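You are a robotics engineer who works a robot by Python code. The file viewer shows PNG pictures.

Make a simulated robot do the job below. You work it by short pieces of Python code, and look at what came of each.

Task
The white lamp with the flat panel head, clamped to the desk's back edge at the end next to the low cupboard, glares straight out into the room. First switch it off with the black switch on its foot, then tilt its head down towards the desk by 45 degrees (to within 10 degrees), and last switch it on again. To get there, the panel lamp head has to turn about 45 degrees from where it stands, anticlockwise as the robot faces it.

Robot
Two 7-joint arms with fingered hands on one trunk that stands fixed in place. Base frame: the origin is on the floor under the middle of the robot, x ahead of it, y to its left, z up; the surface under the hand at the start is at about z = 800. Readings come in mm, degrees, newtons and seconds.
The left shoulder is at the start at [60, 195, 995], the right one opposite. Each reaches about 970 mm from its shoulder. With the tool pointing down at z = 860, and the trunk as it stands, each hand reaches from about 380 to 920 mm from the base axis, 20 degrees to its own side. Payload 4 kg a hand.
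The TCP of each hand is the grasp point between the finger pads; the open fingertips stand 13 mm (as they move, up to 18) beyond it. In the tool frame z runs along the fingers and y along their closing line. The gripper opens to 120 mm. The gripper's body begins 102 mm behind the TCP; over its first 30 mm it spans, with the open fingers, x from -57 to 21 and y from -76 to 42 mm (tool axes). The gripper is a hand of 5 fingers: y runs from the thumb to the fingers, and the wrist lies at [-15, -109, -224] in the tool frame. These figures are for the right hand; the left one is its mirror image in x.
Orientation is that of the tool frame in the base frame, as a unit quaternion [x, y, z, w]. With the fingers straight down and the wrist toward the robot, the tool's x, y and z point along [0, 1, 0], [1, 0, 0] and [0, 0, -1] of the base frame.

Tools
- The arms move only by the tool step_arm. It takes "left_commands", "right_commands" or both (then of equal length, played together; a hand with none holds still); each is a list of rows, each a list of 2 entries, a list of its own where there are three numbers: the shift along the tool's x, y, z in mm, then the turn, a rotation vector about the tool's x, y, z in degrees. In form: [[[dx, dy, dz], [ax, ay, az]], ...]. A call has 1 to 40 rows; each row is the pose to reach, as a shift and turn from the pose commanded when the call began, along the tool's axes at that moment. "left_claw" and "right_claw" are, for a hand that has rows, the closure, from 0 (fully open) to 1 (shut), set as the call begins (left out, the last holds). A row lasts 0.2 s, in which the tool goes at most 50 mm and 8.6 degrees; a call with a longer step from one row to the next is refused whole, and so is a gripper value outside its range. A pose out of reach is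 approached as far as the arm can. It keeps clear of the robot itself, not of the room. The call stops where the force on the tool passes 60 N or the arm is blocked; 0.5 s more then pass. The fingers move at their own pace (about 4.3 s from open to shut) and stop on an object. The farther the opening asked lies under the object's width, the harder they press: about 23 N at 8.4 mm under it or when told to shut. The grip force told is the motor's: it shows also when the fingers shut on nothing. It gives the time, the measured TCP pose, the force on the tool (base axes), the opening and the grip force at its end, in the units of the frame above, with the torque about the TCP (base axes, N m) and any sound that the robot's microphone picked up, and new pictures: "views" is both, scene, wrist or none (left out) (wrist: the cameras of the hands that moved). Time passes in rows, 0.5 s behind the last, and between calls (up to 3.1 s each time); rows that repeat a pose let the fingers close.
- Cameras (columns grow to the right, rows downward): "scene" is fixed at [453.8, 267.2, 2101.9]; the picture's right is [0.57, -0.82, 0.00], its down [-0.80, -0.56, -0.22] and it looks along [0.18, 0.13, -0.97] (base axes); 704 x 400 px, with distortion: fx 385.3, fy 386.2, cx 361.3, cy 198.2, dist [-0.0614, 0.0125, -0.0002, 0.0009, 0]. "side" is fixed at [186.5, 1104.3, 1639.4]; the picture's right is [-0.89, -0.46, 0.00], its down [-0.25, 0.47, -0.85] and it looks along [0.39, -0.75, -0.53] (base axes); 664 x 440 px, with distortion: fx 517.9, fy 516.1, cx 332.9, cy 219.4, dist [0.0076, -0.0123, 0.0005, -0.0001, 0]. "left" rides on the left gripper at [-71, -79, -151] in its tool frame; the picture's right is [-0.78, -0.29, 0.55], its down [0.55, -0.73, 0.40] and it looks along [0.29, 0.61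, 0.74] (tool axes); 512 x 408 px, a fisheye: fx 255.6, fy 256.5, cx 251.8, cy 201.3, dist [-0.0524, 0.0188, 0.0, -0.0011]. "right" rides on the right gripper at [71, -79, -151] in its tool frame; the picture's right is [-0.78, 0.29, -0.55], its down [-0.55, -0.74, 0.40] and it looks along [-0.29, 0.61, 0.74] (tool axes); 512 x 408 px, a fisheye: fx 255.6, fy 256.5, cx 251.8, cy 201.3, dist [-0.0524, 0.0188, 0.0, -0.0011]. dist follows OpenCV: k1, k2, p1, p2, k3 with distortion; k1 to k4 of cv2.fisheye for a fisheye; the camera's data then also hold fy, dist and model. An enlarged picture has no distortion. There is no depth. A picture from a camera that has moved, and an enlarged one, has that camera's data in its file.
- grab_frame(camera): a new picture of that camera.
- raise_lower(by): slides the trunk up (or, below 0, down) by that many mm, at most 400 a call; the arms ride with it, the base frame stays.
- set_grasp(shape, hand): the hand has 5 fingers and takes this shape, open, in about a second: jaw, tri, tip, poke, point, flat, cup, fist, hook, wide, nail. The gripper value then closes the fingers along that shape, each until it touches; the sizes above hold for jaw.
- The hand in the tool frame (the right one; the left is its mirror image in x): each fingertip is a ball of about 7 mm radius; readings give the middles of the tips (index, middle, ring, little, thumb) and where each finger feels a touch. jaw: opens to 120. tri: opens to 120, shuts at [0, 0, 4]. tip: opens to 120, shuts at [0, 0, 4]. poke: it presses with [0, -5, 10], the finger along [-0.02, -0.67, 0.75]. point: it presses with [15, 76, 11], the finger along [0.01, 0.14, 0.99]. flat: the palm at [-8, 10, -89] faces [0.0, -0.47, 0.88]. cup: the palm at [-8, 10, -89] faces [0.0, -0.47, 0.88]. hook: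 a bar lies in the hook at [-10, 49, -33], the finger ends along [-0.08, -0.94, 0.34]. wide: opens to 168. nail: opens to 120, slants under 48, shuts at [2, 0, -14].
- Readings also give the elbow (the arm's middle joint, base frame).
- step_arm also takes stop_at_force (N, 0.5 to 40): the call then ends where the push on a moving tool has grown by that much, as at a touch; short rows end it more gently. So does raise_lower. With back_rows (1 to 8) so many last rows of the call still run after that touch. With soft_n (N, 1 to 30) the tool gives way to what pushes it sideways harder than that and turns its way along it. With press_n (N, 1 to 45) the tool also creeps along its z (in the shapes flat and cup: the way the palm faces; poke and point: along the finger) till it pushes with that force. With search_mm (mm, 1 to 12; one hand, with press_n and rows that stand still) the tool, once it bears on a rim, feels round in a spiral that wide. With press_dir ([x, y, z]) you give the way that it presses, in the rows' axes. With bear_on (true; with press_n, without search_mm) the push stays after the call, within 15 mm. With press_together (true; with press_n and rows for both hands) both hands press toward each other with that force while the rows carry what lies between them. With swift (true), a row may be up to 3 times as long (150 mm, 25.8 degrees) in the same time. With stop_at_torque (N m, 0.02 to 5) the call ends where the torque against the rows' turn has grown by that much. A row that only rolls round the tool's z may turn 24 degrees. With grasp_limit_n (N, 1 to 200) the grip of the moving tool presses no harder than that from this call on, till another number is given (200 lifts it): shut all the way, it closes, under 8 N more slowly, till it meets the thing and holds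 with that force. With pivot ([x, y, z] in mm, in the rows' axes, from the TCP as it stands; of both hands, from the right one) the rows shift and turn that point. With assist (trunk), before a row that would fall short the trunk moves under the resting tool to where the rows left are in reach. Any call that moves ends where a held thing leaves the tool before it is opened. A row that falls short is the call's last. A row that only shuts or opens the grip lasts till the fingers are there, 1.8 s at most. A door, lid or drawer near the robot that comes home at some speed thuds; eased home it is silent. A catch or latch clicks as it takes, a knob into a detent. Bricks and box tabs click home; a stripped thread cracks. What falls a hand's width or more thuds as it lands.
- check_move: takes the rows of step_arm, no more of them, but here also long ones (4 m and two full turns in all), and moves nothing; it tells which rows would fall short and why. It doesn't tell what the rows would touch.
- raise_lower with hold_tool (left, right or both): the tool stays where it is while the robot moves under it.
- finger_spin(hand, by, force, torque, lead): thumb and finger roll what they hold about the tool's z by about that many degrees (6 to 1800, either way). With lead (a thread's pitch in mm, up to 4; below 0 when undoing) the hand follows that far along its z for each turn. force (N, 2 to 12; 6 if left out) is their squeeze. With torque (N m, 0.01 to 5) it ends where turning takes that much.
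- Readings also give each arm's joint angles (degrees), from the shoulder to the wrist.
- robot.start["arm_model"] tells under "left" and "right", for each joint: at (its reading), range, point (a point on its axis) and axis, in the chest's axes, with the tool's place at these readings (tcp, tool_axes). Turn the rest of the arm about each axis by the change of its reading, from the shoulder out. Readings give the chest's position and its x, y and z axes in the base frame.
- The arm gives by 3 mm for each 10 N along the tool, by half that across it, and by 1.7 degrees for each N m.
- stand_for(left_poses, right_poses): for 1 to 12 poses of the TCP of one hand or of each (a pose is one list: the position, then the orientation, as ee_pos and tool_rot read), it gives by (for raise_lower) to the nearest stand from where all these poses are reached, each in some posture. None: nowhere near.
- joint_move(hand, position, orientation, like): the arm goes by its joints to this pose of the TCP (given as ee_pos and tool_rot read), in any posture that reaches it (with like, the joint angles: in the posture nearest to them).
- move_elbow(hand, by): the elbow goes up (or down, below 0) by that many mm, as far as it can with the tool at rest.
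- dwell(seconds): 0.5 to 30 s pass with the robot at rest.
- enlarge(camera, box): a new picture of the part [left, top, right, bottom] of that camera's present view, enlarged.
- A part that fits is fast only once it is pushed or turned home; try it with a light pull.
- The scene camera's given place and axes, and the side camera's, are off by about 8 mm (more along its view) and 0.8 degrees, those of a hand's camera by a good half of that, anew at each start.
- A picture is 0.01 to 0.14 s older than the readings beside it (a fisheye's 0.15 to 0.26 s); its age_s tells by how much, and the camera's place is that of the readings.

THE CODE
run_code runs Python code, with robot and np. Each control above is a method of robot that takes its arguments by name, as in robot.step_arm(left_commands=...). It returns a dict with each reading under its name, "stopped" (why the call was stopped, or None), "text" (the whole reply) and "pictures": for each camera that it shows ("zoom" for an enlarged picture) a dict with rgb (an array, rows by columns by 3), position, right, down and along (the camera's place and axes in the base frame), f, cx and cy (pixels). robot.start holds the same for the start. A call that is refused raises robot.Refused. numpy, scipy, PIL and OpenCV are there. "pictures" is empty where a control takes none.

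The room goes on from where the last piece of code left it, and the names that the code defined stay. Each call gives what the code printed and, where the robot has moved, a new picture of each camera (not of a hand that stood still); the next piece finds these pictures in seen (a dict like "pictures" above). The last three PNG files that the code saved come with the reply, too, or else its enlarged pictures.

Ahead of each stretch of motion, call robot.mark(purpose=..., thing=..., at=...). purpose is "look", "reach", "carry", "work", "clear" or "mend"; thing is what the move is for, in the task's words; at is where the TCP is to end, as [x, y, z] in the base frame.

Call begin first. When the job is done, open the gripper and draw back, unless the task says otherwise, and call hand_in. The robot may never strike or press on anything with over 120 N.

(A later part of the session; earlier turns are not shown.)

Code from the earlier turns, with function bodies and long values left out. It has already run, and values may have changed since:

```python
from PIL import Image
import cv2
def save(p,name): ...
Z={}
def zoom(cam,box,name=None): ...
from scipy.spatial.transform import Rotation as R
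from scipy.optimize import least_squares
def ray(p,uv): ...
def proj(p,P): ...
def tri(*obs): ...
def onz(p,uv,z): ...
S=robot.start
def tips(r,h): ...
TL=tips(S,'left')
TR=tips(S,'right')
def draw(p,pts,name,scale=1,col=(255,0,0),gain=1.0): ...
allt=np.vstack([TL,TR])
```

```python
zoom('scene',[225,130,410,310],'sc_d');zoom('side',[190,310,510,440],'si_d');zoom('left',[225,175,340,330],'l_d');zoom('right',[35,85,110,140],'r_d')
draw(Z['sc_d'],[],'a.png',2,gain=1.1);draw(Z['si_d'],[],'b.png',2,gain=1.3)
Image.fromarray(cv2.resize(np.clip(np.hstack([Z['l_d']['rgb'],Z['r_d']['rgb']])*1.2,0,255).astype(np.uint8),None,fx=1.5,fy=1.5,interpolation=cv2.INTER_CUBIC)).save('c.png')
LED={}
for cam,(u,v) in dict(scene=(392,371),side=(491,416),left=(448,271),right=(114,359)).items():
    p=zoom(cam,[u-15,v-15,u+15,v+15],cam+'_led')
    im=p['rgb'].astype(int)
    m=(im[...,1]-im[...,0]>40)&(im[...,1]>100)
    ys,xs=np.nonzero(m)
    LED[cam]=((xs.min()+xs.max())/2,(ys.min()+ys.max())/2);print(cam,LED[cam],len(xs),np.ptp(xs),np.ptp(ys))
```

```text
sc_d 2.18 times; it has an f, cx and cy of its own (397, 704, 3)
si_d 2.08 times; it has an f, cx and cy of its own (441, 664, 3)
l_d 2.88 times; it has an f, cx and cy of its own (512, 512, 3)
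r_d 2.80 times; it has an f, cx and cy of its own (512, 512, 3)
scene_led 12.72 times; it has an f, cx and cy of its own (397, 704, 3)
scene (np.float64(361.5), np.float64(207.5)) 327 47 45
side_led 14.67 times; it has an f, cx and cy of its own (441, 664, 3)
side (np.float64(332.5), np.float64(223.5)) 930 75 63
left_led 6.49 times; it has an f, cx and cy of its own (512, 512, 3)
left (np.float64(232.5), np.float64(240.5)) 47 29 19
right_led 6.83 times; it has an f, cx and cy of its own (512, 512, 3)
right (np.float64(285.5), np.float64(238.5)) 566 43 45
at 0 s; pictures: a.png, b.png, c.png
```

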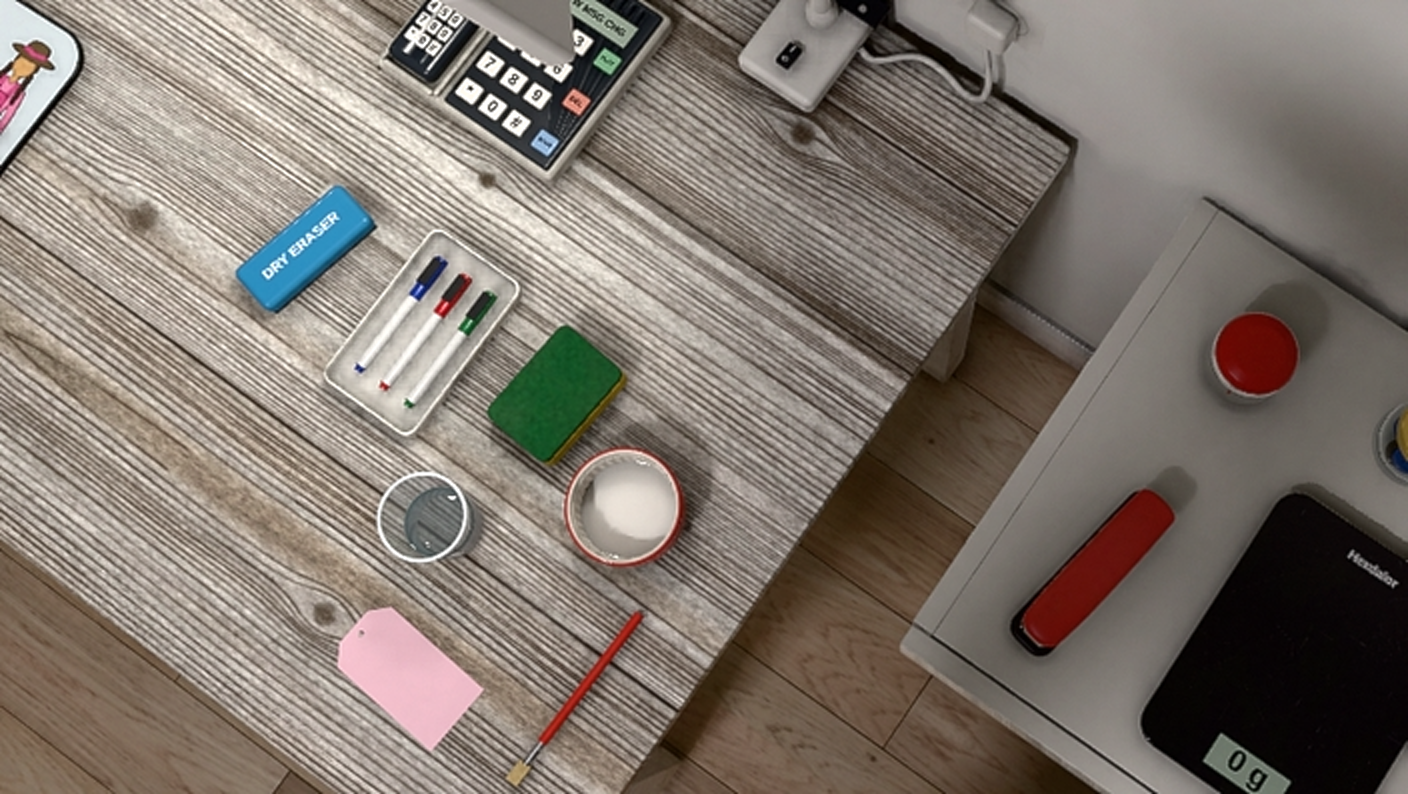

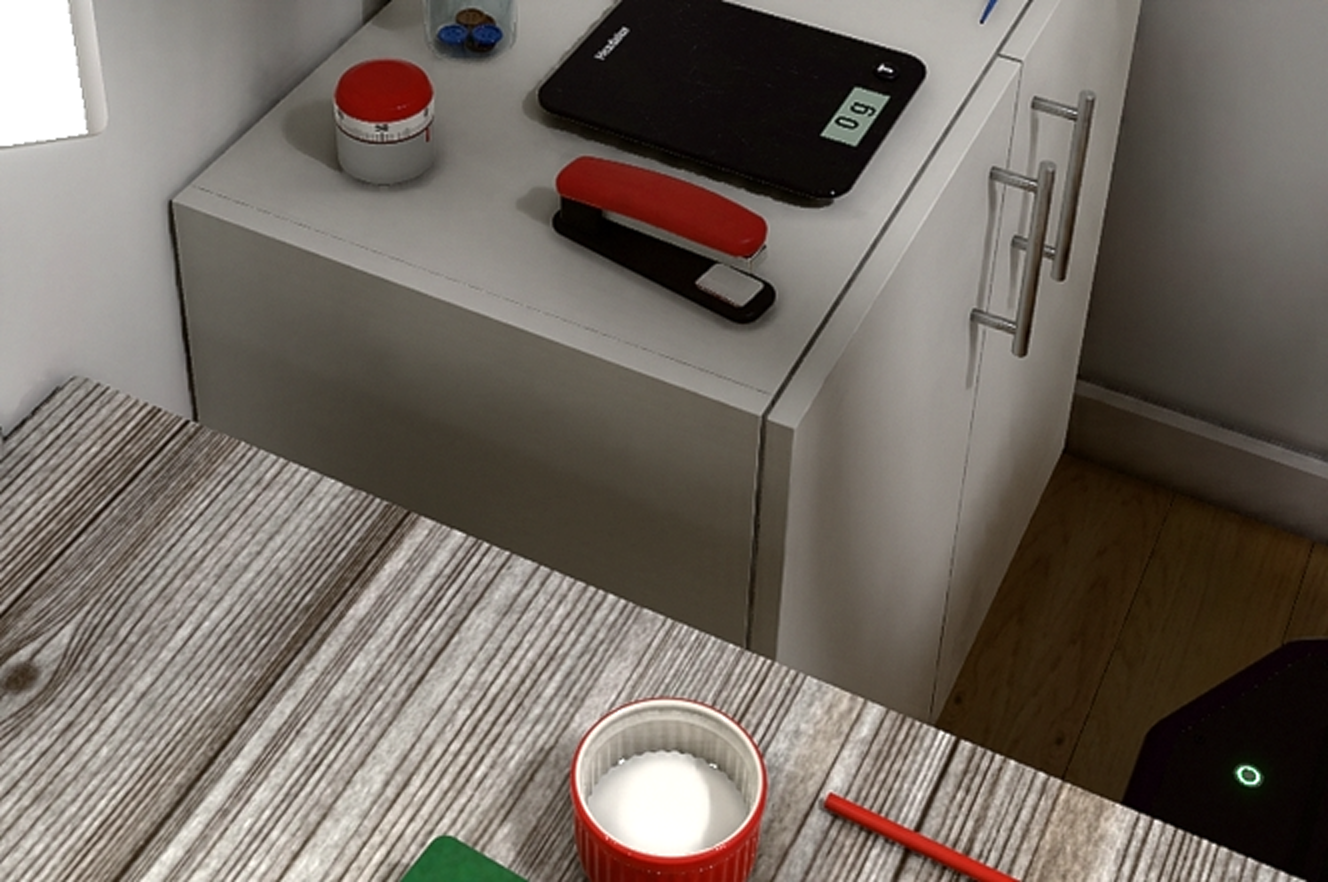

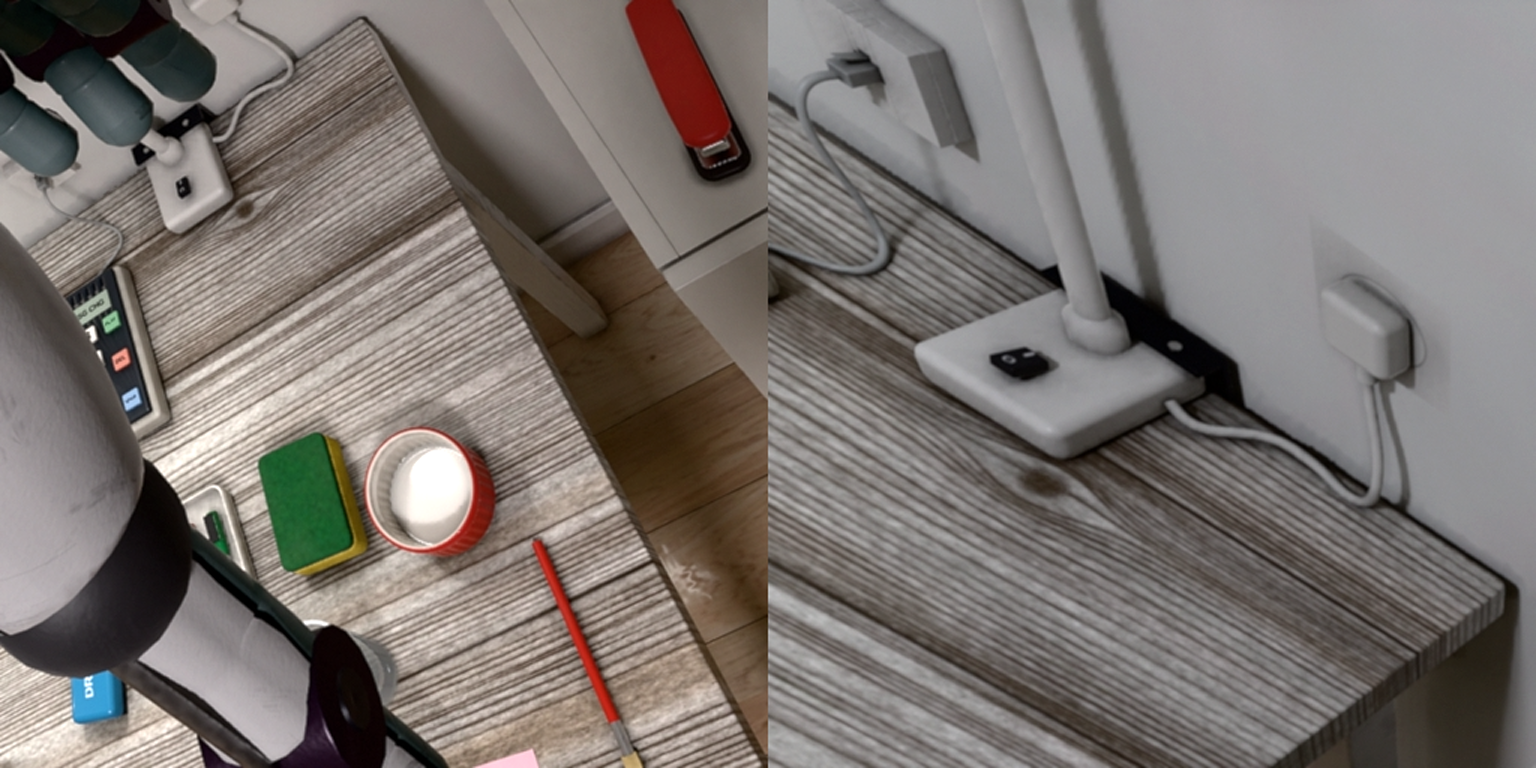

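```python
def camof(n):
    if n.startswith('sc'): return 'scene'
    if n.startswith('si'): return 'side'
    return 'left' if n[0]=='l' else 'right'
def s2(u,v): return ((u+.5)/2-.5,(v+.5)/2-.5)
def s15(u,v):
    if u>=768: u-=768
    return ((u+.5)/1.5-.5,(v+.5)/1.5-.5)
TIE={
'd1':[('sc_c',s2(612,600)),('si_c',s2(1029,479)),('l_c',s15(459,505)),('r_c',s15(1201,519))],
'd2':[('sc_c',s2(704,662)),('si_c',s2(1092,390)),('l_c',s15(552,451)),('r_c',s15(1288,561))],
'd3':[('sc_c',s2(682,699)),('si_c',s2(1157,408)),('l_c',s15(577,475)),('r_c',s15(1266,597))],
'd4':[('sc_c',s2(590,637)),('si_c',s2(1094,499)),('l_c',s15(482,530)),('r_c',s15(1178,555))],
'lid':[('sc_c',s2(899,216)),('si_c',s2(381,133)),('l_c',s15(235,227)),('r_c',s15(1431,202))],
'cloth':[('sc_c',s2(1293,456)),('l_c',s15(564,36)),('r_f',s2(445,318))],
'bluetip':[('sc_fr',s2(471,332)),('si_d',s2(982,21)),('r_c',s15(1428,716))],
'knot':[('sc_d',s2(802,132)),('si_foot',(549,263)),('l_foot',(309,234)),('r_d',s15(1041,481))],
'corner':[('sc_d',s2(1069,148)),('si_d',s2(75,376)),('l_d',s15(361,19)),('r_d',s15(1502,586))],
'brush':[('sc_d',s2(640,613)),('si_d',s2(828,800)),('l_d',s15(537,541))],
'O':[('sc_foot',(304,239)),('si_sw',(366,202)),('r_d',s15(1009,358)),('l_foot',(244,215))],
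'I':[('sc_foot',(323,215.5)),('si_sw',(318,187)),('r_d',s15(1029,354))],
'screw':[('sc_foot',(488.5,120)),('si_foot',(296,127)),('r_d',s15(1174.5,345)),('l_foot',(247.5,145))],
'led':[('scene_led',LED['scene']),('side_led',LED['side']),('right_led',LED['right'])],
'del':[('sc_d',s2(576,101)),('l_foot',(180,390)),('r_foot',(137,438))],
'spk':[('sc_d',s2(544,141)),('l_foot',(191,432)),('r_foot',(105,446))],
'ram':[('sc_d',s2(623,507)),('si_d',s2(669,777)),('l_d',s15(420,488))],
}
KNOWN=[(TR[0],'si_f',s2(97,435),1),(TR[4],'si_f',s2(486,479),1),(TL[2],'si_f',s2(574,458),1),(TL[3],'si_f',s2(567,388),1.2),(TL[4],'si_f',s2(1222,516),1),(TL[0],'si_f',s2(614,437),1.2),
(TR[0],'sc_fr',s2(671,132),1),(TR[4],'sc_fr',s2(380,680),1),(TR[2],'sc_fr',s2(812,220),1.2),(TL[3],'sc_fl',s2(590,190),2),
(TL[0],'l_f',s2(535,168),.7),(TL[1],'l_f',s2(479,210),.7),(TL[2],'l_f',s2(412,238),.7),(TL[4],'l_f',s2(742,848),1.2),
(TR[0],'l_fr',s2(182,715),1),(TR[1],'l_fr',s2(228,677),1),(TR[2],'l_fr',s2(273,622),1),(TR[4],'l_fr',s2(536,797),1),
(TR[0],'r_f',s2(494,125),.7),(TR[1],'r_f',s2(554,170),.7),(TR[2],'r_f',s2(624,201),.7),(TR[4],'r_f',s2(274,845),1.2)]
CAMS=['scene','side','left','right']
CAL={c:np.zeros(6) for c in CAMS}
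def corr(p,e):
    M=np.array([p['right'],p['down'],p['along']],float).T
    M2=M@R.from_rotvec(np.radians(e[3:])).as_matrix()
    q=dict(p);q['position']=np.array(p['position'])+M@e[:3]
    q['right'],q['down'],q['along']=M2.T
    return q
def C(n): return corr(Z[n],CAL[camof(n)])
def perp(p,uv,X):
    o,d=ray(p,uv)
    a=np.cross(d,p['down']);a/=np.linalg.norm(a);b=np.cross(d,a)
    return np.array([a@(X-o),b@(X-o)]),np.linalg.norm(X-o)
def BA(verbose=True):
    names=list(TIE)
    X0=[tri(*[(Z[n],uv) for n,uv in TIE[k]])[0] for k in names]
    def res(x,lab=False):
        E={c:x[6*i:6*i+6] for i,c in enumerate(CAMS)}
        P=x[24:].reshape(-1,3);r=[];L=[]
        cz={}
        def cc(n):
            if n not in cz: cz[n]=corr(Z[n],E[camof(n)])
            return cz[n]
        for c in CAMS:
            s=1 if c in('scene','side') else .6
            r+=list(E[c]/(s*np.array([6,6,10,.6,.6,.6])))
        for k,X in zip(names,P):
            for n,uv in TIE[k]:
                e,dist=perp(cc(n),uv,X);sg=0.4+dist*0.0004
                if k in('knot','corner','ram'): sg*=1.7
                r+=list(e/sg);L.append((k,n,e))
        for X,n,uv,sg in KNOWN:
            e,_=perp(cc(n),uv,X);r+=list(e/sg);L.append(('tip',n,e))
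        return L if lab else np.array(r)
    sol=least_squares(res,np.r_[np.zeros(24),np.ravel(X0)],loss='soft_l1',f_scale=2,diff_step=None,x_scale='jac')
    for i,c in enumerate(CAMS): CAL[c]=sol.x[6*i:6*i+6];print(c,CAL[c])
    cov=np.linalg.inv(sol.jac.T@sol.jac);sd=np.sqrt(np.diag(cov))[24:].reshape(-1,3)
    PT=dict(zip(names,sol.x[24:].reshape(-1,3)))
    for (k,v),s in zip(PT.items(),sd): print(k,v,s)
    print('cost',sol.cost)
    for k,n,e in res(sol.x,True):
        if np.linalg.norm(e)>1.3: print('  res',k,n,e)
    return PT
PT=BA()
```

```text
scene [-4.38 -6.83 22.52 -0.51  0.07  0.21]
side [ 2.46  0.74 -5.68  0.09  0.24 -0.21]
left [ 3.64  0.37 -8.17  0.18 -0.24 -0.22]
right [-1.19  1.49  0.21  0.18 -0.14 -0.05]
d1 [558.91  60.57 817.71] [1.64 1.52 2.42]
d2 [559.86  -1.08 815.97] [1.64 1.65 2.51]
d3 [535.25  -0.37 817.36] [1.59 1.62 2.47]
d4 [534.8   60.45 817.7 ] [1.61 1.52 2.41]
lid [822.82  50.3  876.04] [2.13 1.59 2.5 ]
cloth [ 856.   -226.75  799.44] [2.89 2.7  3.92]
bluetip [ 517.21 -138.34  800.62] [1.6  2.09 2.89]
knot [774.59 591.06 750.44] [2.83 2.19 3.57]
corner [890.35 402.68 748.08] [2.99 1.96 3.64]
brush [383.39 467.88 751.26] [2.02 1.82 2.8 ]
O [810.19 631.09 786.14] [2.74 2.1  3.28]
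I [821.35 631.12 783.68] [2.79 2.13 3.32]
screw [882.57 604.73 782.62] [2.89 2.08 3.37]
led [221.35 -59.12 253.9 ] [2.93 3.29 5.44]
del [683.89 749.89 783.91] [2.82 2.7  3.97]
spk [642.93 751.28 782.81] [2.74 2.67 3.87]
ram [442.93 520.56 793.03] [2.14 1.97 3.13]
cost 23.51677398085785
  res corner si_d [-1.27 -0.94]
  res del r_foot [-0.27  1.32]
  res tip si_f [-1.47  0.12]
  res tip si_f [ 1.31 -0.43]
  res tip sc_fl [ 1.21 -1.04]
  res tip l_f [1.25 0.68]
at 0 s; pictures: none, as the robot has not moved
```

```python
zoom('scene',[245,66,295,108],'sc_h1');zoom('scene',[250,100,300,147],'sc_h2');zoom('side',[85,195,222,285],'si_h')
draw(Z['sc_head'],[],'a.png',2,gain=1.3);draw(Z['si_h'],[],'b.png',2,gain=1.8)
p=zoom('right',[0,0,100,70],'r_h')
draw(p,[],'c.png',2,gain=1.3)
```

```text
sc_h1 9.19 times; it has an f, cx and cy of its own (397, 704, 3)
sc_h2 8.32 times; it has an f, cx and cy of its own (397, 704, 3)
si_h 4.86 times; it has an f, cx and cy of its own (441, 664, 3)
r_h 1.37 times; it has an f, cx and cy of its own (512, 512, 3)
at 0 s; pictures: a.png, b.png, c.png
```

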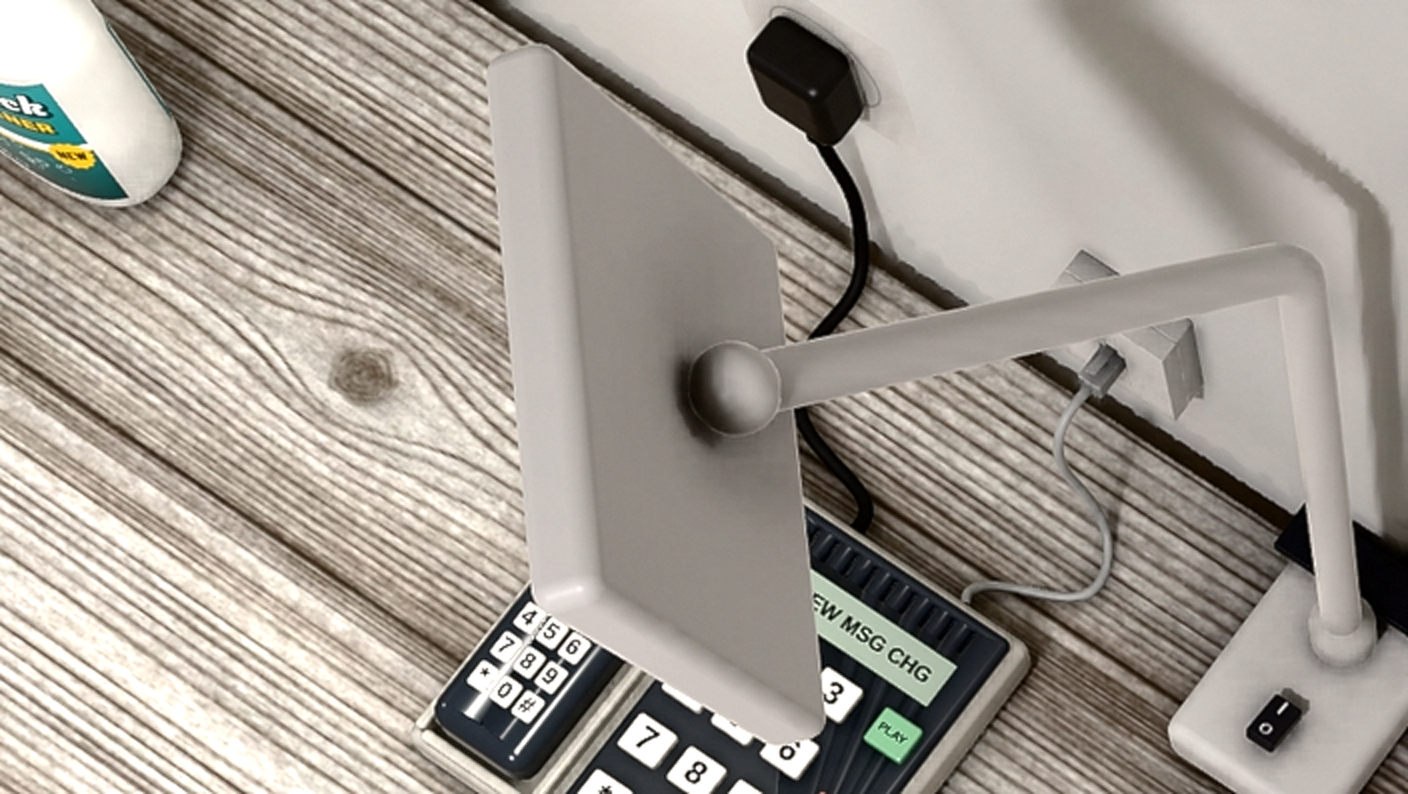

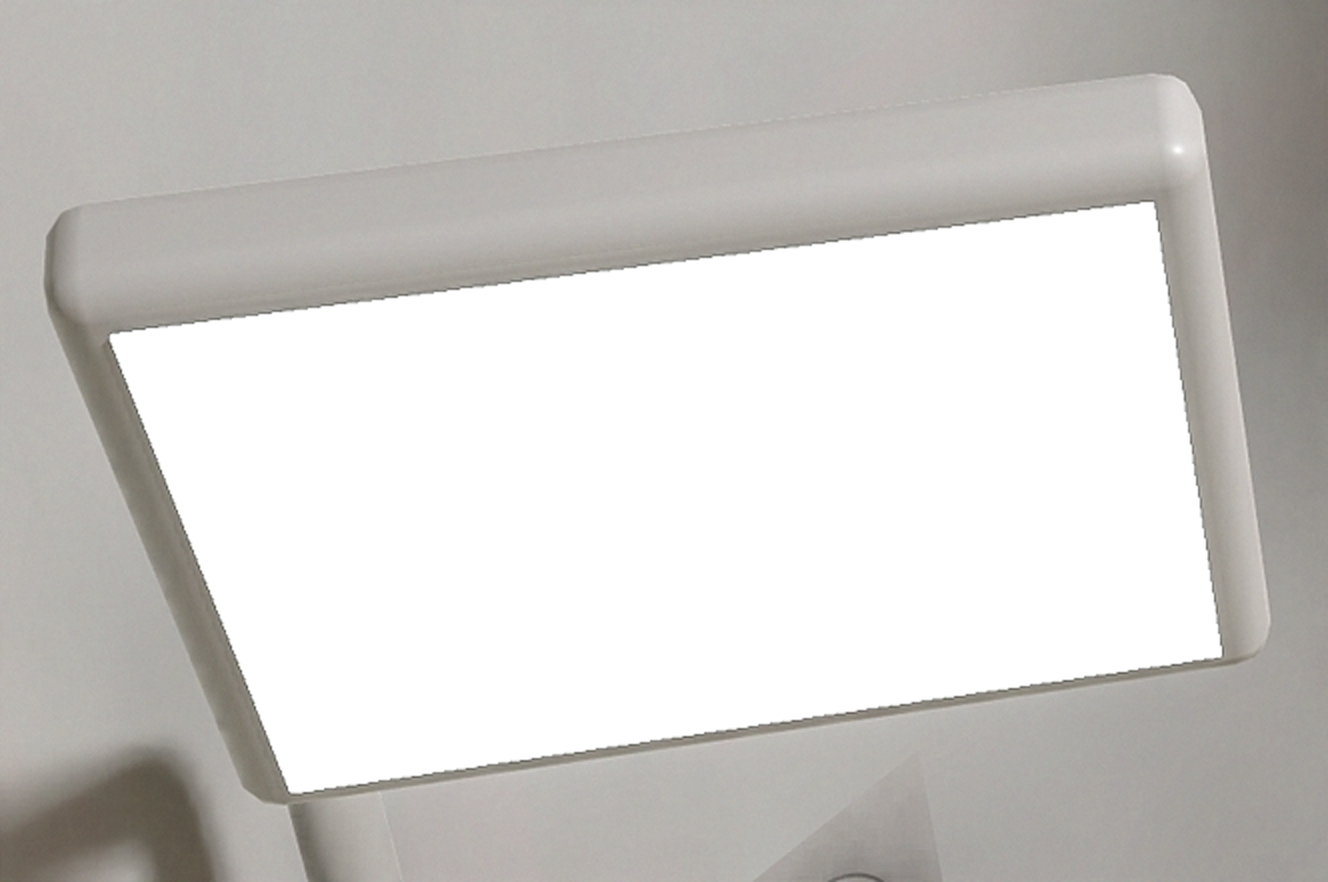

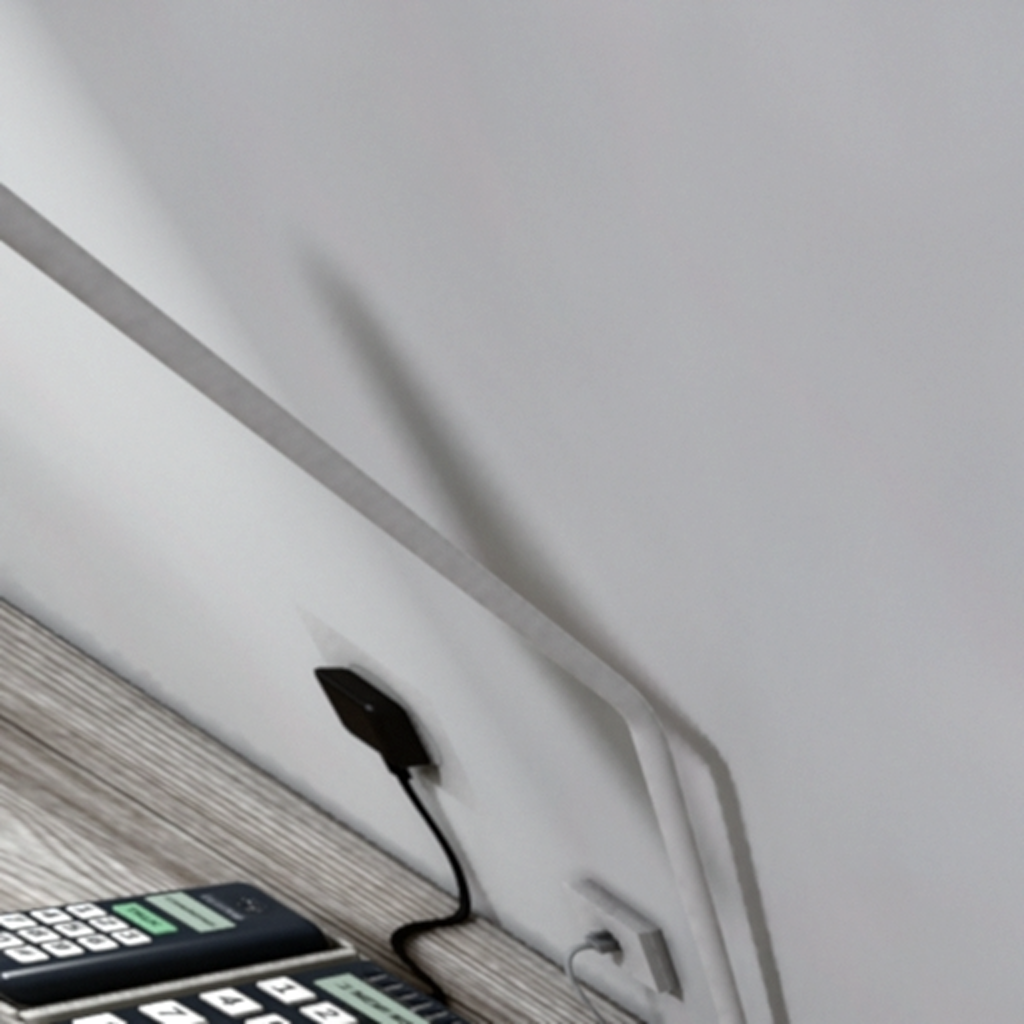

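```python
def hframe(yaw,tilt,roll):
    # columns: a (long axis, away from robot), n (light direction), u (up the panel)
    return (R.from_euler('z',yaw,degrees=True)*R.from_euler('y',roll,degrees=True)*R.from_euler('x',-tilt,degrees=True)).as_matrix()
def boxdist(o,d,c,M,h,r):
    t0=(c-o)@d
    ts=t0+np.linspace(-120,120,1201)
    P=(o+ts[:,None]*d-c)@M
    q=np.abs(P)-(h-r)
    sd=np.linalg.norm(np.maximum(q,0),axis=1)+np.minimum(q.max(1),0)-r
    return sd.min()
sil=[('sc_head',s2(*p)) for p in [(487,75),(494,150),(508,300),(520,450),(533,590),(545,610),(600,642),(700,700),(770,738),(795,744),(817,738),(825,718),(813,600),(799,450),(781,300),(773,246),(700,180),(620,112),(552,52),(535,44),(505,50)]]
sil+=[('si_h',s2(*p)) for p in [(80,206),(300,179),(600,142),(900,104),(1150,73),(1185,83),(1202,112),(1232,350),(1270,620),(1260,652),(1230,665),(900,714),(500,773),(280,804),(245,790),(150,550),(50,303),(45,250),(55,218)]]
lit=[((1,1),s2(109,334)),((-1,1),s2(1154,201)),((-1,-1),s2(1222,656)),((1,-1),s2(289,793))]
rays=[ray(C(n),uv) for n,uv in sil]
def res(x):
    c=x[:3];M=hframe(*x[3:6]);h=x[6:9];r=x[9]
    out=[boxdist(o,d,c,M,h,r) for o,d in rays]
    for (sa,su),uv in lit:
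        X=c+M@np.array([sa*x[10],h[1]+x[12],su*x[11]])
        out+=list(2*perp(C('si_h'),uv,X)[0])
    return np.array(out)
sol=least_squares(res,[668,690,1232,43,17,0,76,11,68,6,70,60,1],diff_step=None)
HX=sol.x;print(HX,np.abs(sol.fun).max(),sol.fun.std())
print(np.sqrt(np.diag(np.linalg.inv(sol.jac.T@sol.jac)))*0.3)
Hc=HX[:3];HM=hframe(*HX[3:6]);Hh=HX[6:9];print(HM)
# ball on the back normal
o,d=ray(C('sc_head'),s2(735,388))
A=np.c_[d,HM[:,1]];t=np.linalg.lstsq(A,Hc-o,rcond=None)[0];print(t,o+t[0]*d,Hc-t[1]*HM[:,1],'radius',47/2/Z['sc_head']['f']*t[0])
BALL=Hc-t[1]*HM[:,1]
ELB,e=tri((C('sc_head'),s2(1298,270)),(C('r_h'),s2(638,707)));print('elbow',ELB,e)
FB,e=tri((C('sc_foot'),(391,130)),(C('si_foot'),(287,195)));print('football',FB,e)
print(proj(C('r_h'),[ELB+(BALL-ELB)*k for k in np.linspace(0,1,11)])*2)
```

```text
[ 672.7   689.87 1230.85   42.86   17.69   -0.34   75.06    8.77   61.48
    5.74   67.44   53.03    1.34] 0.8122280573484364 0.32264527211886207
[0.07 0.07 0.11 0.07 0.09 0.05 0.14 0.2  0.27 0.48 0.08 0.15 0.24]
[[ 0.73 -0.65 -0.21]
 [ 0.68  0.7   0.22]
 [ 0.01 -0.3   0.95]]
[960.06  21.01] [ 686.08  674.9  1237.05] [ 686.29  675.17 1237.23] radius 12.776197474312953
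elbow [ 856.7   628.28 1084.07] [0.06809283680927353, 0.06809283680929307]
football [861.09 630.75 782.14] [0.6976121270055744, 0.697612127005656]
[[ 637.57  706.48]
 [ 586.27  666.66]
 [ 528.55  621.86]
 [ 463.13  571.08]
 [ 388.35  513.04]
 [ 302.07  446.07]
 [ 201.39  367.92]
 [  82.39  275.56]
 [ -60.44  164.7 ]
 [-235.03   29.19]
 [-453.33 -140.25]]
at 0 s; pictures: none, as the robot has not moved
```

```python
from scipy.spatial.transform import Slerp
AM=S['arm_model']['left'];CH=np.array(S['chest position'])
def fk(q):
    Rm=np.eye(3);t=np.zeros(3);pts=[]
    for i in range(7):
        p=np.array(AM['point'][i]);ax=np.array(AM['axis'][i]);ax=ax/np.linalg.norm(ax)
        pts.append(Rm@p+t+CH)
        Ri=R.from_rotvec(ax*np.radians(q[i]-AM['at'][i])).as_matrix()
        t=t+Rm@(p-Ri@p);Rm=Rm@Ri
    return Rm@np.array(AM['tcp'])+t+CH,Rm@np.array(AM['tool_axes']).T,np.array(pts)
RG=np.array(AM['range'])
def ik(P,Rt,q0):
    q0=np.clip(q0,RG[:,0]+.01,RG[:,1]-.01)
    def r(q):
        p,M,_=fk(q)
        return np.r_[p-P,300*R.from_matrix(M@Rt.T).as_rotvec(),0.03*(q-q0),0.004*(q-RG.mean(1))]
    s=least_squares(r,q0,bounds=(RG[:,0],RG[:,1]))
    return s.x,np.linalg.norm(s.fun[:6])
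R0=np.array([[0,1,0],[1,0,0],[0,0,-1.]]).T
def Rpress(yaw,pitch): return (R.from_euler('z',yaw,degrees=True)*R.from_euler('y',-pitch,degrees=True)).as_matrix()@R0
def grasp(sgn,ga,gu,phi,turn=0,back=0):
    a,n,u=HM.T
    z=np.cos(np.radians(phi))*a-np.sin(np.radians(phi))*u;y=sgn*n;x=np.cross(y,z)
    P=Hc+ga*a+gu*u+0.5*n-back*z;M=np.c_[x,y,z]
    ah=np.array([a[0],a[1],0]);ah/=np.linalg.norm(ah)
    T=R.from_rotvec(-ah*np.radians(turn)).as_matrix()
    return BALL+T@(P-BALL),T@M
def rows_from(P0,M0,poses):
    return [[(M0.T@(P-P0)).tolist(),np.degrees(R.from_matrix(M0.T@M).as_rotvec()).tolist()] for P,M in poses]
def lin(A,B,n):
    sl=Slerp([0,1],R.from_matrix([A[1],B[1]]))
    return [(A[0]+(B[0]-A[0])*s,sl(s).as_matrix()) for s in np.linspace(0,1,n+1)[1:]]
P0=np.array(S['left_ee_pos']);M0=R.from_quat(S['left_tool_rot']).as_matrix()
Mp=Rpress(35,12);tipP=np.array([-15,76,11.])
press=(PT['O']-Mp@tipP,Mp)
for sgn in (1,-1):
  for phi in (0,25):
    q=np.array(AM['at']);cur=(P0,M0);print('---',sgn,phi)
    keys=[press,grasp(sgn,-40,25,phi,0,80),grasp(sgn,-40,25,phi),grasp(sgn,-40,25,phi,48),grasp(sgn,-40,25,phi,48,80),press]
    for k in keys:
        for P,M in lin(cur,k,12): q,e=ik(P,M,q)
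        cur=k;pts=fk(q)[2];print(q.round(0),round(e,1),'tcp',k[0].round(),'elbow',pts[3].round(),'wrist',pts[5].round())
    print(robot.check_move(left_commands=rows_from(P0,M0,keys))['text'])
```

```text
--- 1 0
[  7.  54. -36.  75. -42.  -1.  56.] 0.0 tcp [739. 599. 781.] elbow [ 360.  311. 1145.] wrist [605. 524. 977.]
[ -31.   81. -126.   85.   45.   32.  130.] 0.0 tcp [ 579.  614. 1254.] elbow [ 372.   81. 1120.] wrist [ 489.  383. 1271.]
[ -19.   76. -121.   67.   37.   34.  141.] 0.0 tcp [ 638.  668. 1254.] elbow [ 389.  154. 1121.] wrist [ 547.  437. 1272.]
[ -25.   56. -106.   62.   43.   45.  160.] 0.0 tcp [ 635.  671. 1228.] elbow [ 337.  182. 1215.] wrist [ 512.  475. 1320.]
[ -43.   56. -112.   82.   40.   40.  156.] 0.0 tcp [ 577.  616. 1227.] elbow [ 293.  109. 1247.] wrist [ 453.  420. 1319.]
[  7.  54. -35.  74. -37.  -0.  51.] 0.0 tcp [739. 599. 781.] elbow [ 359.  311. 1145.] wrist [605. 524. 977.]
left hand would fall short: row 4, 5 (row 4: the arm is stretched; short by 13.0 mm and 169.0 degrees; another posture of the arm reaches the last pose; with assist the robot looks for a place from which the rows are in reach)
left fingertips at the last pose, as now bent (base frame): [[797.0, 633.0, 793.0], [787.0, 647.0, 793.0], [777.0, 661.0, 798.0], [766.0, 672.0, 816.0], [685.0, 563.0, 767.0]]
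--- 1 25
[  7.  54. -36.  75. -42.  -1.  56.] 0.0 tcp [739. 599. 781.] elbow [ 360.  311. 1145.] wrist [605. 524. 977.]
[ -38.   51. -109.   68.   13.   49.  123.] 0.0 tcp [ 578.  627. 1286.] elbow [ 292.  149. 1258.] wrist [ 477.  426. 1395.]
[-22.  51. -96.  54.  10.  51. 129.] 0.0 tcp [ 638.  668. 1254.] elbow [ 327.  209. 1228.] wrist [ 538.  468. 1363.]
[-20.  32. -78.  56.  26.  52. 140.] 0.0 tcp [ 635.  671. 1228.] elbow [ 257.  266. 1280.] wrist [ 463.  549. 1359.]
[-46.  26. -99.  74.  22.  48. 137.] 0.0 tcp [ 561.  644. 1241.] elbow [ 192.  226. 1322.] wrist [ 389.  522. 1373.]
[  7.  55. -34.  70. -18.   3.  31.] 0.0 tcp [739. 599. 781.] elbow [ 362.  309. 1142.] wrist [605. 524. 977.]
every row is in reach
left fingertips at the last pose, as now bent (base frame): [[797.0, 633.0, 793.0], [787.0, 647.0, 793.0], [777.0, 661.0, 798.0], [766.0, 672.0, 816.0], [685.0, 563.0, 767.0]]
--- -1 0
[  7.  54. -36.  75. -42.  -1.  56.] 0.0 tcp [739. 599. 781.] elbow [ 360.  311. 1145.] wrist [605. 524. 977.]
[ -35.   44. -108.  109.  -35.  -79.  -10.] 0.0 tcp [ 579.  614. 1254.] elbow [ 277.  184. 1275.] wrist [ 342.  541. 1234.]
[-20.  39. -91.  91. -38. -69. -12.] 0.0 tcp [ 638.  668. 1254.] elbow [ 280.  252. 1266.] wrist [ 400.  596. 1234.]
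[-14.  30. -63.  95.  -6. -70. -10.] 0.0 tcp [ 635.  671. 1228.] elbow [ 252.  283. 1279.] wrist [ 433.  561. 1134.]
[-31.   8. -64. 114. -12. -71. -30.] 0.0 tcp [ 577.  616. 1227.] elbow [ 134.  309. 1321.] wrist [ 374.  506. 1134.]
[  5.  58. -41.  62.  17.  10.   1.] 0.0 tcp [739. 599. 781.] elbow [ 371.  297. 1130.] wrist [605. 524. 977.]
every row is in reach
left fingertips at the last pose, as now bent (base frame): [[797.0, 633.0, 793.0], [787.0, 647.0, 793.0], [777.0, 661.0, 798.0], [766.0, 672.0, 816.0], [685.0, 563.0, 767.0]]
--- -1 25
[  7.  54. -36.  75. -42.  -1.  56.] 0.0 tcp [739. 599. 781.] elbow [ 360.  311. 1145.] wrist [605. 524. 977.]
[ -22.   -3.  -63.   88. -109.  -41.   23.] 0.0 tcp [ 578.  627. 1286.] elbow [  71.  345. 1314.] wrist [ 340.  593. 1355.]
[ -0.  18. -58.  75. -88. -54.  20.] 0.0 tcp [ 638.  668. 1254.] elbow [ 186.  337. 1293.] wrist [ 401.  635. 1323.]
[ 11.  19. -40.  90. -42. -68.  14.] 0.0 tcp [ 635.  671. 1228.] elbow [ 196.  353. 1280.] wrist [ 394.  641. 1172.]
[ 11.   3. -37. 105. -49. -66.   9.] 0.0 tcp [ 561.  644. 1241.] elbow [ 107.  344. 1312.] wrist [ 320.  614. 1186.]
[  6.  56. -36.  66.   2.   7.  14.] 0.0 tcp [739. 599. 781.] elbow [ 366.  304. 1136.] wrist [605. 524. 977.]
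every row is in reach
left fingertips at the last pose, as now bent (base frame): [[797.0, 633.0, 793.0], [787.0, 647.0, 793.0], [777.0, 661.0, 798.0], [766.0, 672.0, 816.0], [685.0, 563.0, 767.0]]
at 0 s; pictures: scene, side
```

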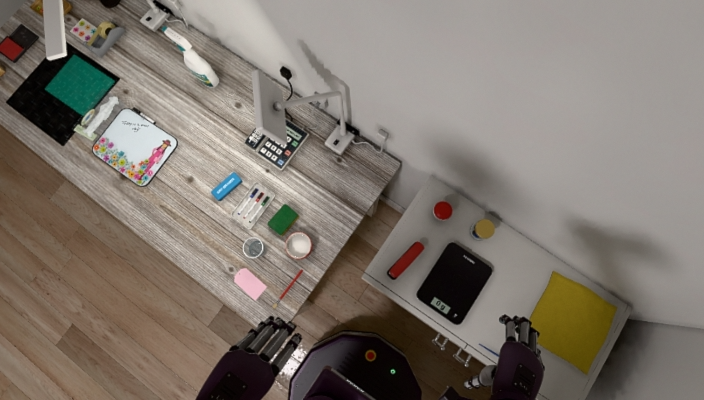

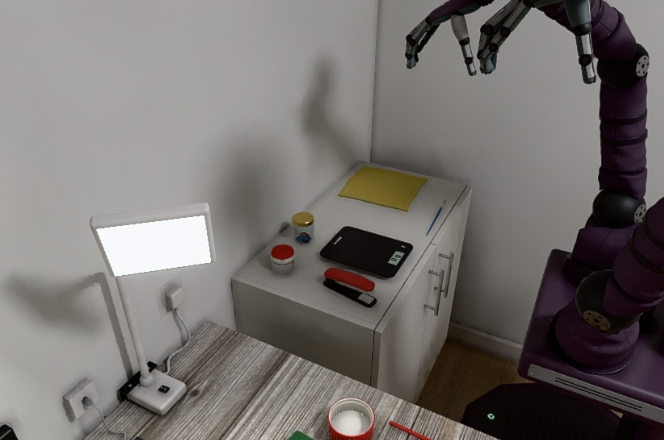

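```python
hover=PT['O']+np.array([0,0,30])-Mp@tipP
robot.mark(purpose='reach',thing='black switch on the lamp foot',at=hover.round().tolist())
r=robot.set_grasp(shape='point',hand='left');print(r['text'])
```

```text
time: 1.6
left_ee_pos: [261.8, 320.0, 1433.3]
left_tool_rot: [0.707, 0.707, -0.001, 0.001]
left_ft_force: [-0.6, -0.3, 0.2]
left_ft_torque: [0.0, -0.03, 0.01]
left_opening: 0.0
left_grasp_force: 0.1
left_shape: point
left_fingertips: [[-14.2, 79.5, 2.7], [9.0, -10.5, -66.1], [23.6, -13.6, -72.5], [37.2, -14.6, -71.2], [-19.4, 48.5, -29.7]]
left_joint angles: [-15.4, -14.0, 24.9, 53.3, -34.6, 115.1, 11.9]
left_elbow: [6.9, 312.8, 1324.2]
right_ee_pos: [489.3, 13.5, 1332.9]
right_tool_rot: [0.707, 0.707, 0.0, 0.0]
right_ft_force: [-0.5, -0.3, 0.5]
right_ft_torque: [0.0, 0.0, 0.03]
right_opening: 119.8
right_grasp_force: 0.0
right_shape: jaw
right_fingertips: [[5.7, 67.2, 4.9], [-10.8, 67.2, 4.6], [-27.8, 68.0, -0.2], [-43.0, 68.6, -17.9], [0.1, -67.2, 2.3]]
right_joint angles: [-57.5, 20.3, -3.6, 58.9, -39.2, 91.0, 43.2]
right_elbow: [147.7, -180.5, 1341.3]
trunk travel left (down, up): [-417.0, 173.0]
chest position: [1.3, 0.6, 993.5]
chest axes: [[1.0, 0.0, -0.0006], [0.0, 1.0, -0.0008], [0.0006, 0.0008, 1.0]]
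at 2 s; pictures: scene, left, side
```

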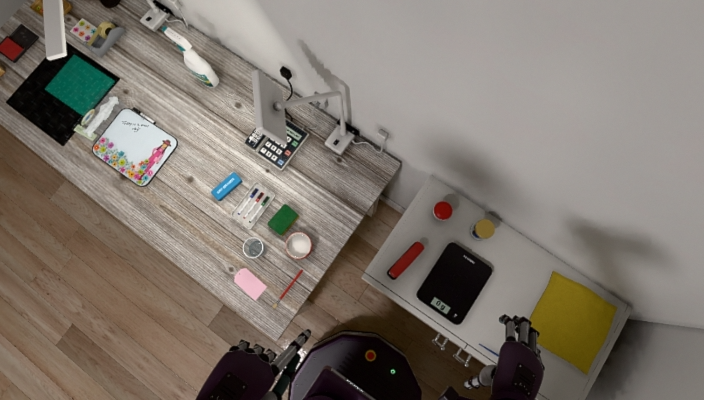

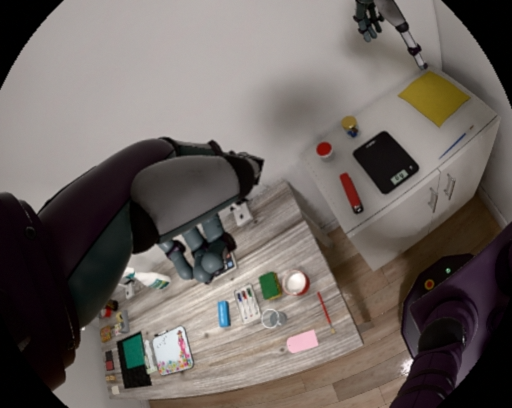

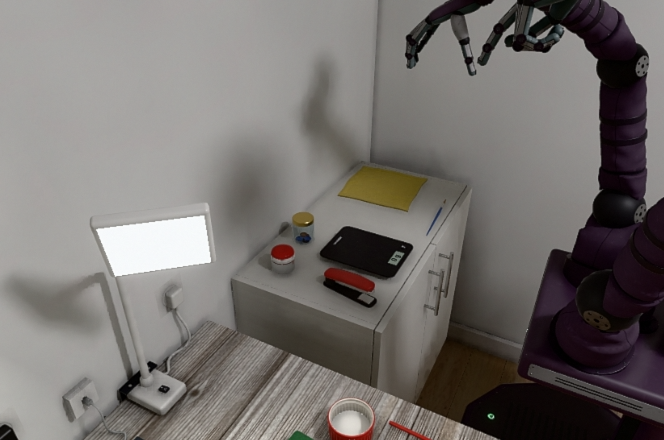

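```python
CMD=[np.array(r['left_ee_pos'],float),R0.copy()]
LAST=r
def meas(r): return np.array(r['left_ee_pos'],float),R.from_quat(r['left_tool_rot']).as_matrix()
def show(r):
    print('t',r['time'],'stopped',r['stopped'])
    print('\n'.join(l for l in r['text'].split('\n') if not l.startswith(('right_','chest axes','time'))))
    print('tips',tips(r,'left').round(1).tolist())
def go(poses,**kw):
    global LAST
    r=robot.step_arm(left_commands=rows_from(CMD[0],CMD[1],poses),**kw)
    if r['stopped'] is None: CMD[0],CMD[1]=poses[-1][0].copy(),poses[-1][1].copy()
    else: CMD[0],CMD[1]=meas(r)
    LAST=r;show(r)
    P,M=meas(r);print('err to cmd',P-poses[-1][0],np.degrees(R.from_matrix(M@poses[-1][1].T).as_rotvec()))
    return r
def bez(ctrl,s):
    p=[np.array(c,float) for c in ctrl]
    while len(p)>1: p=[(1-s)*a+s*b for a,b in zip(p[:-1],p[1:])]
    return p[0]
def path(ctrl,Ma,Mb,vmax=42,wmax=7,rot=(0,1),ramp=3):
    sl=Slerp([0,1],R.from_matrix([Ma,Mb]))
    ss=np.linspace(0,1,401);P=np.array([bez(ctrl,s) for s in ss])
    k=np.clip((ss-rot[0])/(rot[1]-rot[0]),0,1);k=0.5*k+0.5*k*k*(3-2*k)
    ang=np.degrees(R.from_matrix(Ma.T@Mb).magnitude())
    c=np.r_[0,np.cumsum(np.maximum(np.linalg.norm(np.diff(P,axis=0),axis=1)/vmax,np.diff(k)*ang/wmax))]
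    n=int(np.ceil(c[-1]))+ramp
    w=np.array([min(1,(i+1)/(ramp+1),(n-i)/(ramp+1)) for i in range(n)]);f=np.cumsum(w)/w.sum()*c[-1]
    s=np.interp(f,c,ss)
    return [(bez(ctrl,x),sl(float(np.clip(np.interp(x,ss,k),0,1))).as_matrix()) for x in s]
Mp=Rpress(35,12)
tipC=np.array([-14.5,77.5,3.3])   # centre of the index tip ball
aimO=PT['O']+np.array([-0.5,0,7])
hov=aimO+np.array([0,0,24])-Mp@tipC
ps=path([CMD[0],CMD[0]+[150,70,-230],hov+[-60,-40,120],hov],CMD[1],Mp,rot=(0,.85))
q=np.array(r['left_joint angles'])
for P,M in ps[::2]:
    q,e=ik(P,M,q);pts=fk(q)[2];print((P+M@tipC).round(),pts[5].round(),pts[3].round(),round(e,1))
print(len(ps));ck=robot.check_move(left_commands=rows_from(*CMD,ps));print(ck['text'])
if 'every row' in ck['text']:
    robot.mark(purpose='reach',thing='black switch on the lamp foot',at=hov.round().tolist())
    r=go(ps)
```

```text
[ 345.  308. 1422.] [ 158.  337. 1648.] [  -2.  315. 1321.] 0.0
[ 374.  325. 1381.] [ 184.  347. 1606.] [ -30.  323. 1312.] 0.0
[ 421.  353. 1317.] [ 227.  364. 1539.] [ -50.  325. 1304.] 0.0
[ 470.  385. 1255.] [ 270.  381. 1473.] [ -48.  323. 1306.] 0.0
[ 519.  419. 1195.] [ 315.  399. 1408.] [ -28.  319. 1314.] 0.0
[ 568.  453. 1136.] [ 361.  416. 1343.] [  10.  317. 1322.] 0.0
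[ 616.  489. 1078.] [ 408.  434. 1279.] [  63.  320. 1325.] 0.0
[ 664.  525. 1019.] [ 455.  452. 1215.] [ 125.  328. 1316.] 0.0
[711. 561. 960.] [ 504.  471. 1150.] [ 200.  322. 1294.] 0.1
[757. 595. 900.] [ 551.  492. 1084.] [ 292.  288. 1246.] 0.0
[795. 621. 843.] [ 590.  514. 1027.] [ 336.  304. 1188.] 0.0
[810. 631. 817.] [ 605.  524. 1001.] [ 348.  316. 1161.] 0.0
23
every row is in reach
left fingertips at the last pose, as now bent (base frame): [[811.0, 630.0, 820.0], [714.0, 592.0, 868.0], [703.0, 602.0, 874.0], [693.0, 612.0, 873.0], [784.0, 605.0, 845.0]]
t 7.6 stopped None
left_ee_pos: [739.7, 599.0, 804.2]
left_tool_rot: [0.461, 0.881, 0.092, 0.047]
left_ft_force: [-1.3, 0.5, 0.4]
left_ft_torque: [0.03, 0.0, 0.02]
left_opening: 114.2
left_grasp_force: 0.1
left_shape: point
left_fingertips: [[-14.5, 74.7, 3.7], [9.8, -11.0, -68.5], [23.9, -12.7, -73.4], [35.7, -12.4, -79.3], [-19.4, 46.9, -30.4]]
left_joint angles: [22.9, 44.4, -14.7, 78.4, -111.3, 6.0, 107.5]
left_elbow: [307.2, 379.7, 1169.2]
left joints allow a turn about the tool's z of: [60.0, -70.0]
trunk travel left (down, up): [-417.0, 173.0]
chest position: [3.3, 0.6, 996.0]
tips [[808.7, 629.2, 815.9], [713.8, 592.8, 869.0], [703.5, 602.8, 873.5], [696.1, 612.0, 879.3], [783.4, 605.6, 843.6]]
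err to cmd [ 0.99 -0.09 -0.06] [ 0.02  0.18 -0.23]
at 8 s; pictures: scene, left, side
```

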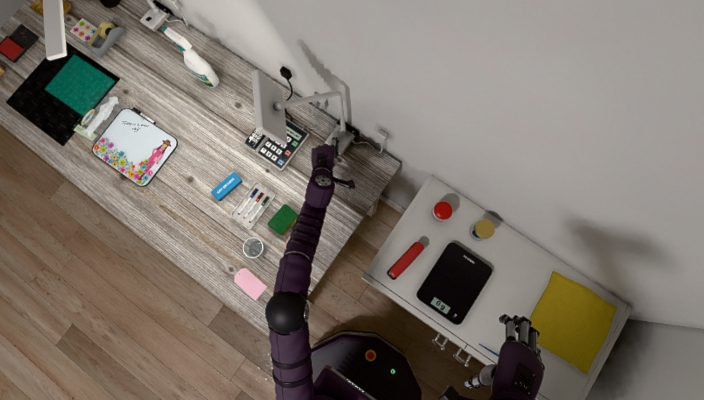

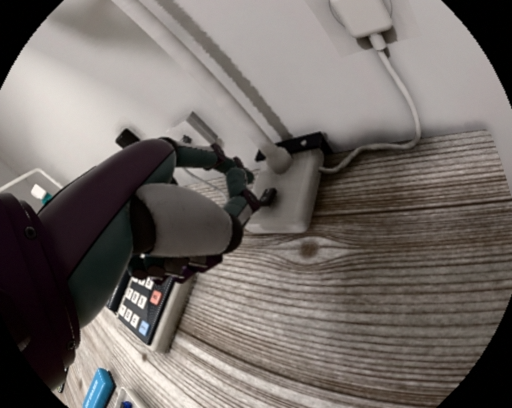

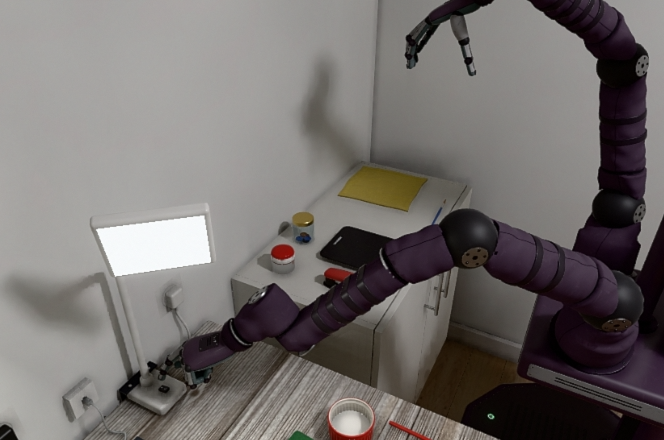

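```python
T1=tips(r,'left')
pts=[T1[0],T1[4],PT['O'],PT['I'],PT['screw'],PT['knot']]
zoom('side',[135,348,195,402],'si_p');zoom('left',[225,130,335,260],'l_p');zoom('scene',[320,128,356,156],'sc_p');zoom('right',[30,85,80,125],'r_p')
draw(C('si_p'),pts,'a.png',2,gain=1.6);draw(C('l_p'),pts,'b.png',2,gain=1.3)
draw(C('sc_p'),pts,'c1.png',1,gain=1.5);draw(C('r_p'),pts,'c2.png',1,gain=1.5)
im=Image.new('RGB',(1216,512));im.paste(Image.open('c1.png'),(0,0));im.paste(Image.open('c2.png'),(704,0))
Image.open('a.png').save('a2.png');Image.open('b.png').save('b2.png');im.save('c.png')
```

```text
si_p 8.15 times; it has an f, cx and cy of its own (441, 664, 3)
l_p 3.69 times; it has an f, cx and cy of its own (512, 512, 3)
sc_p 14.15 times; it has an f, cx and cy of its own (397, 704, 3)
r_p 3.52 times; it has an f, cx and cy of its own (512, 512, 3)
at 8 s; pictures: a2.png, b2.png, c.png
```

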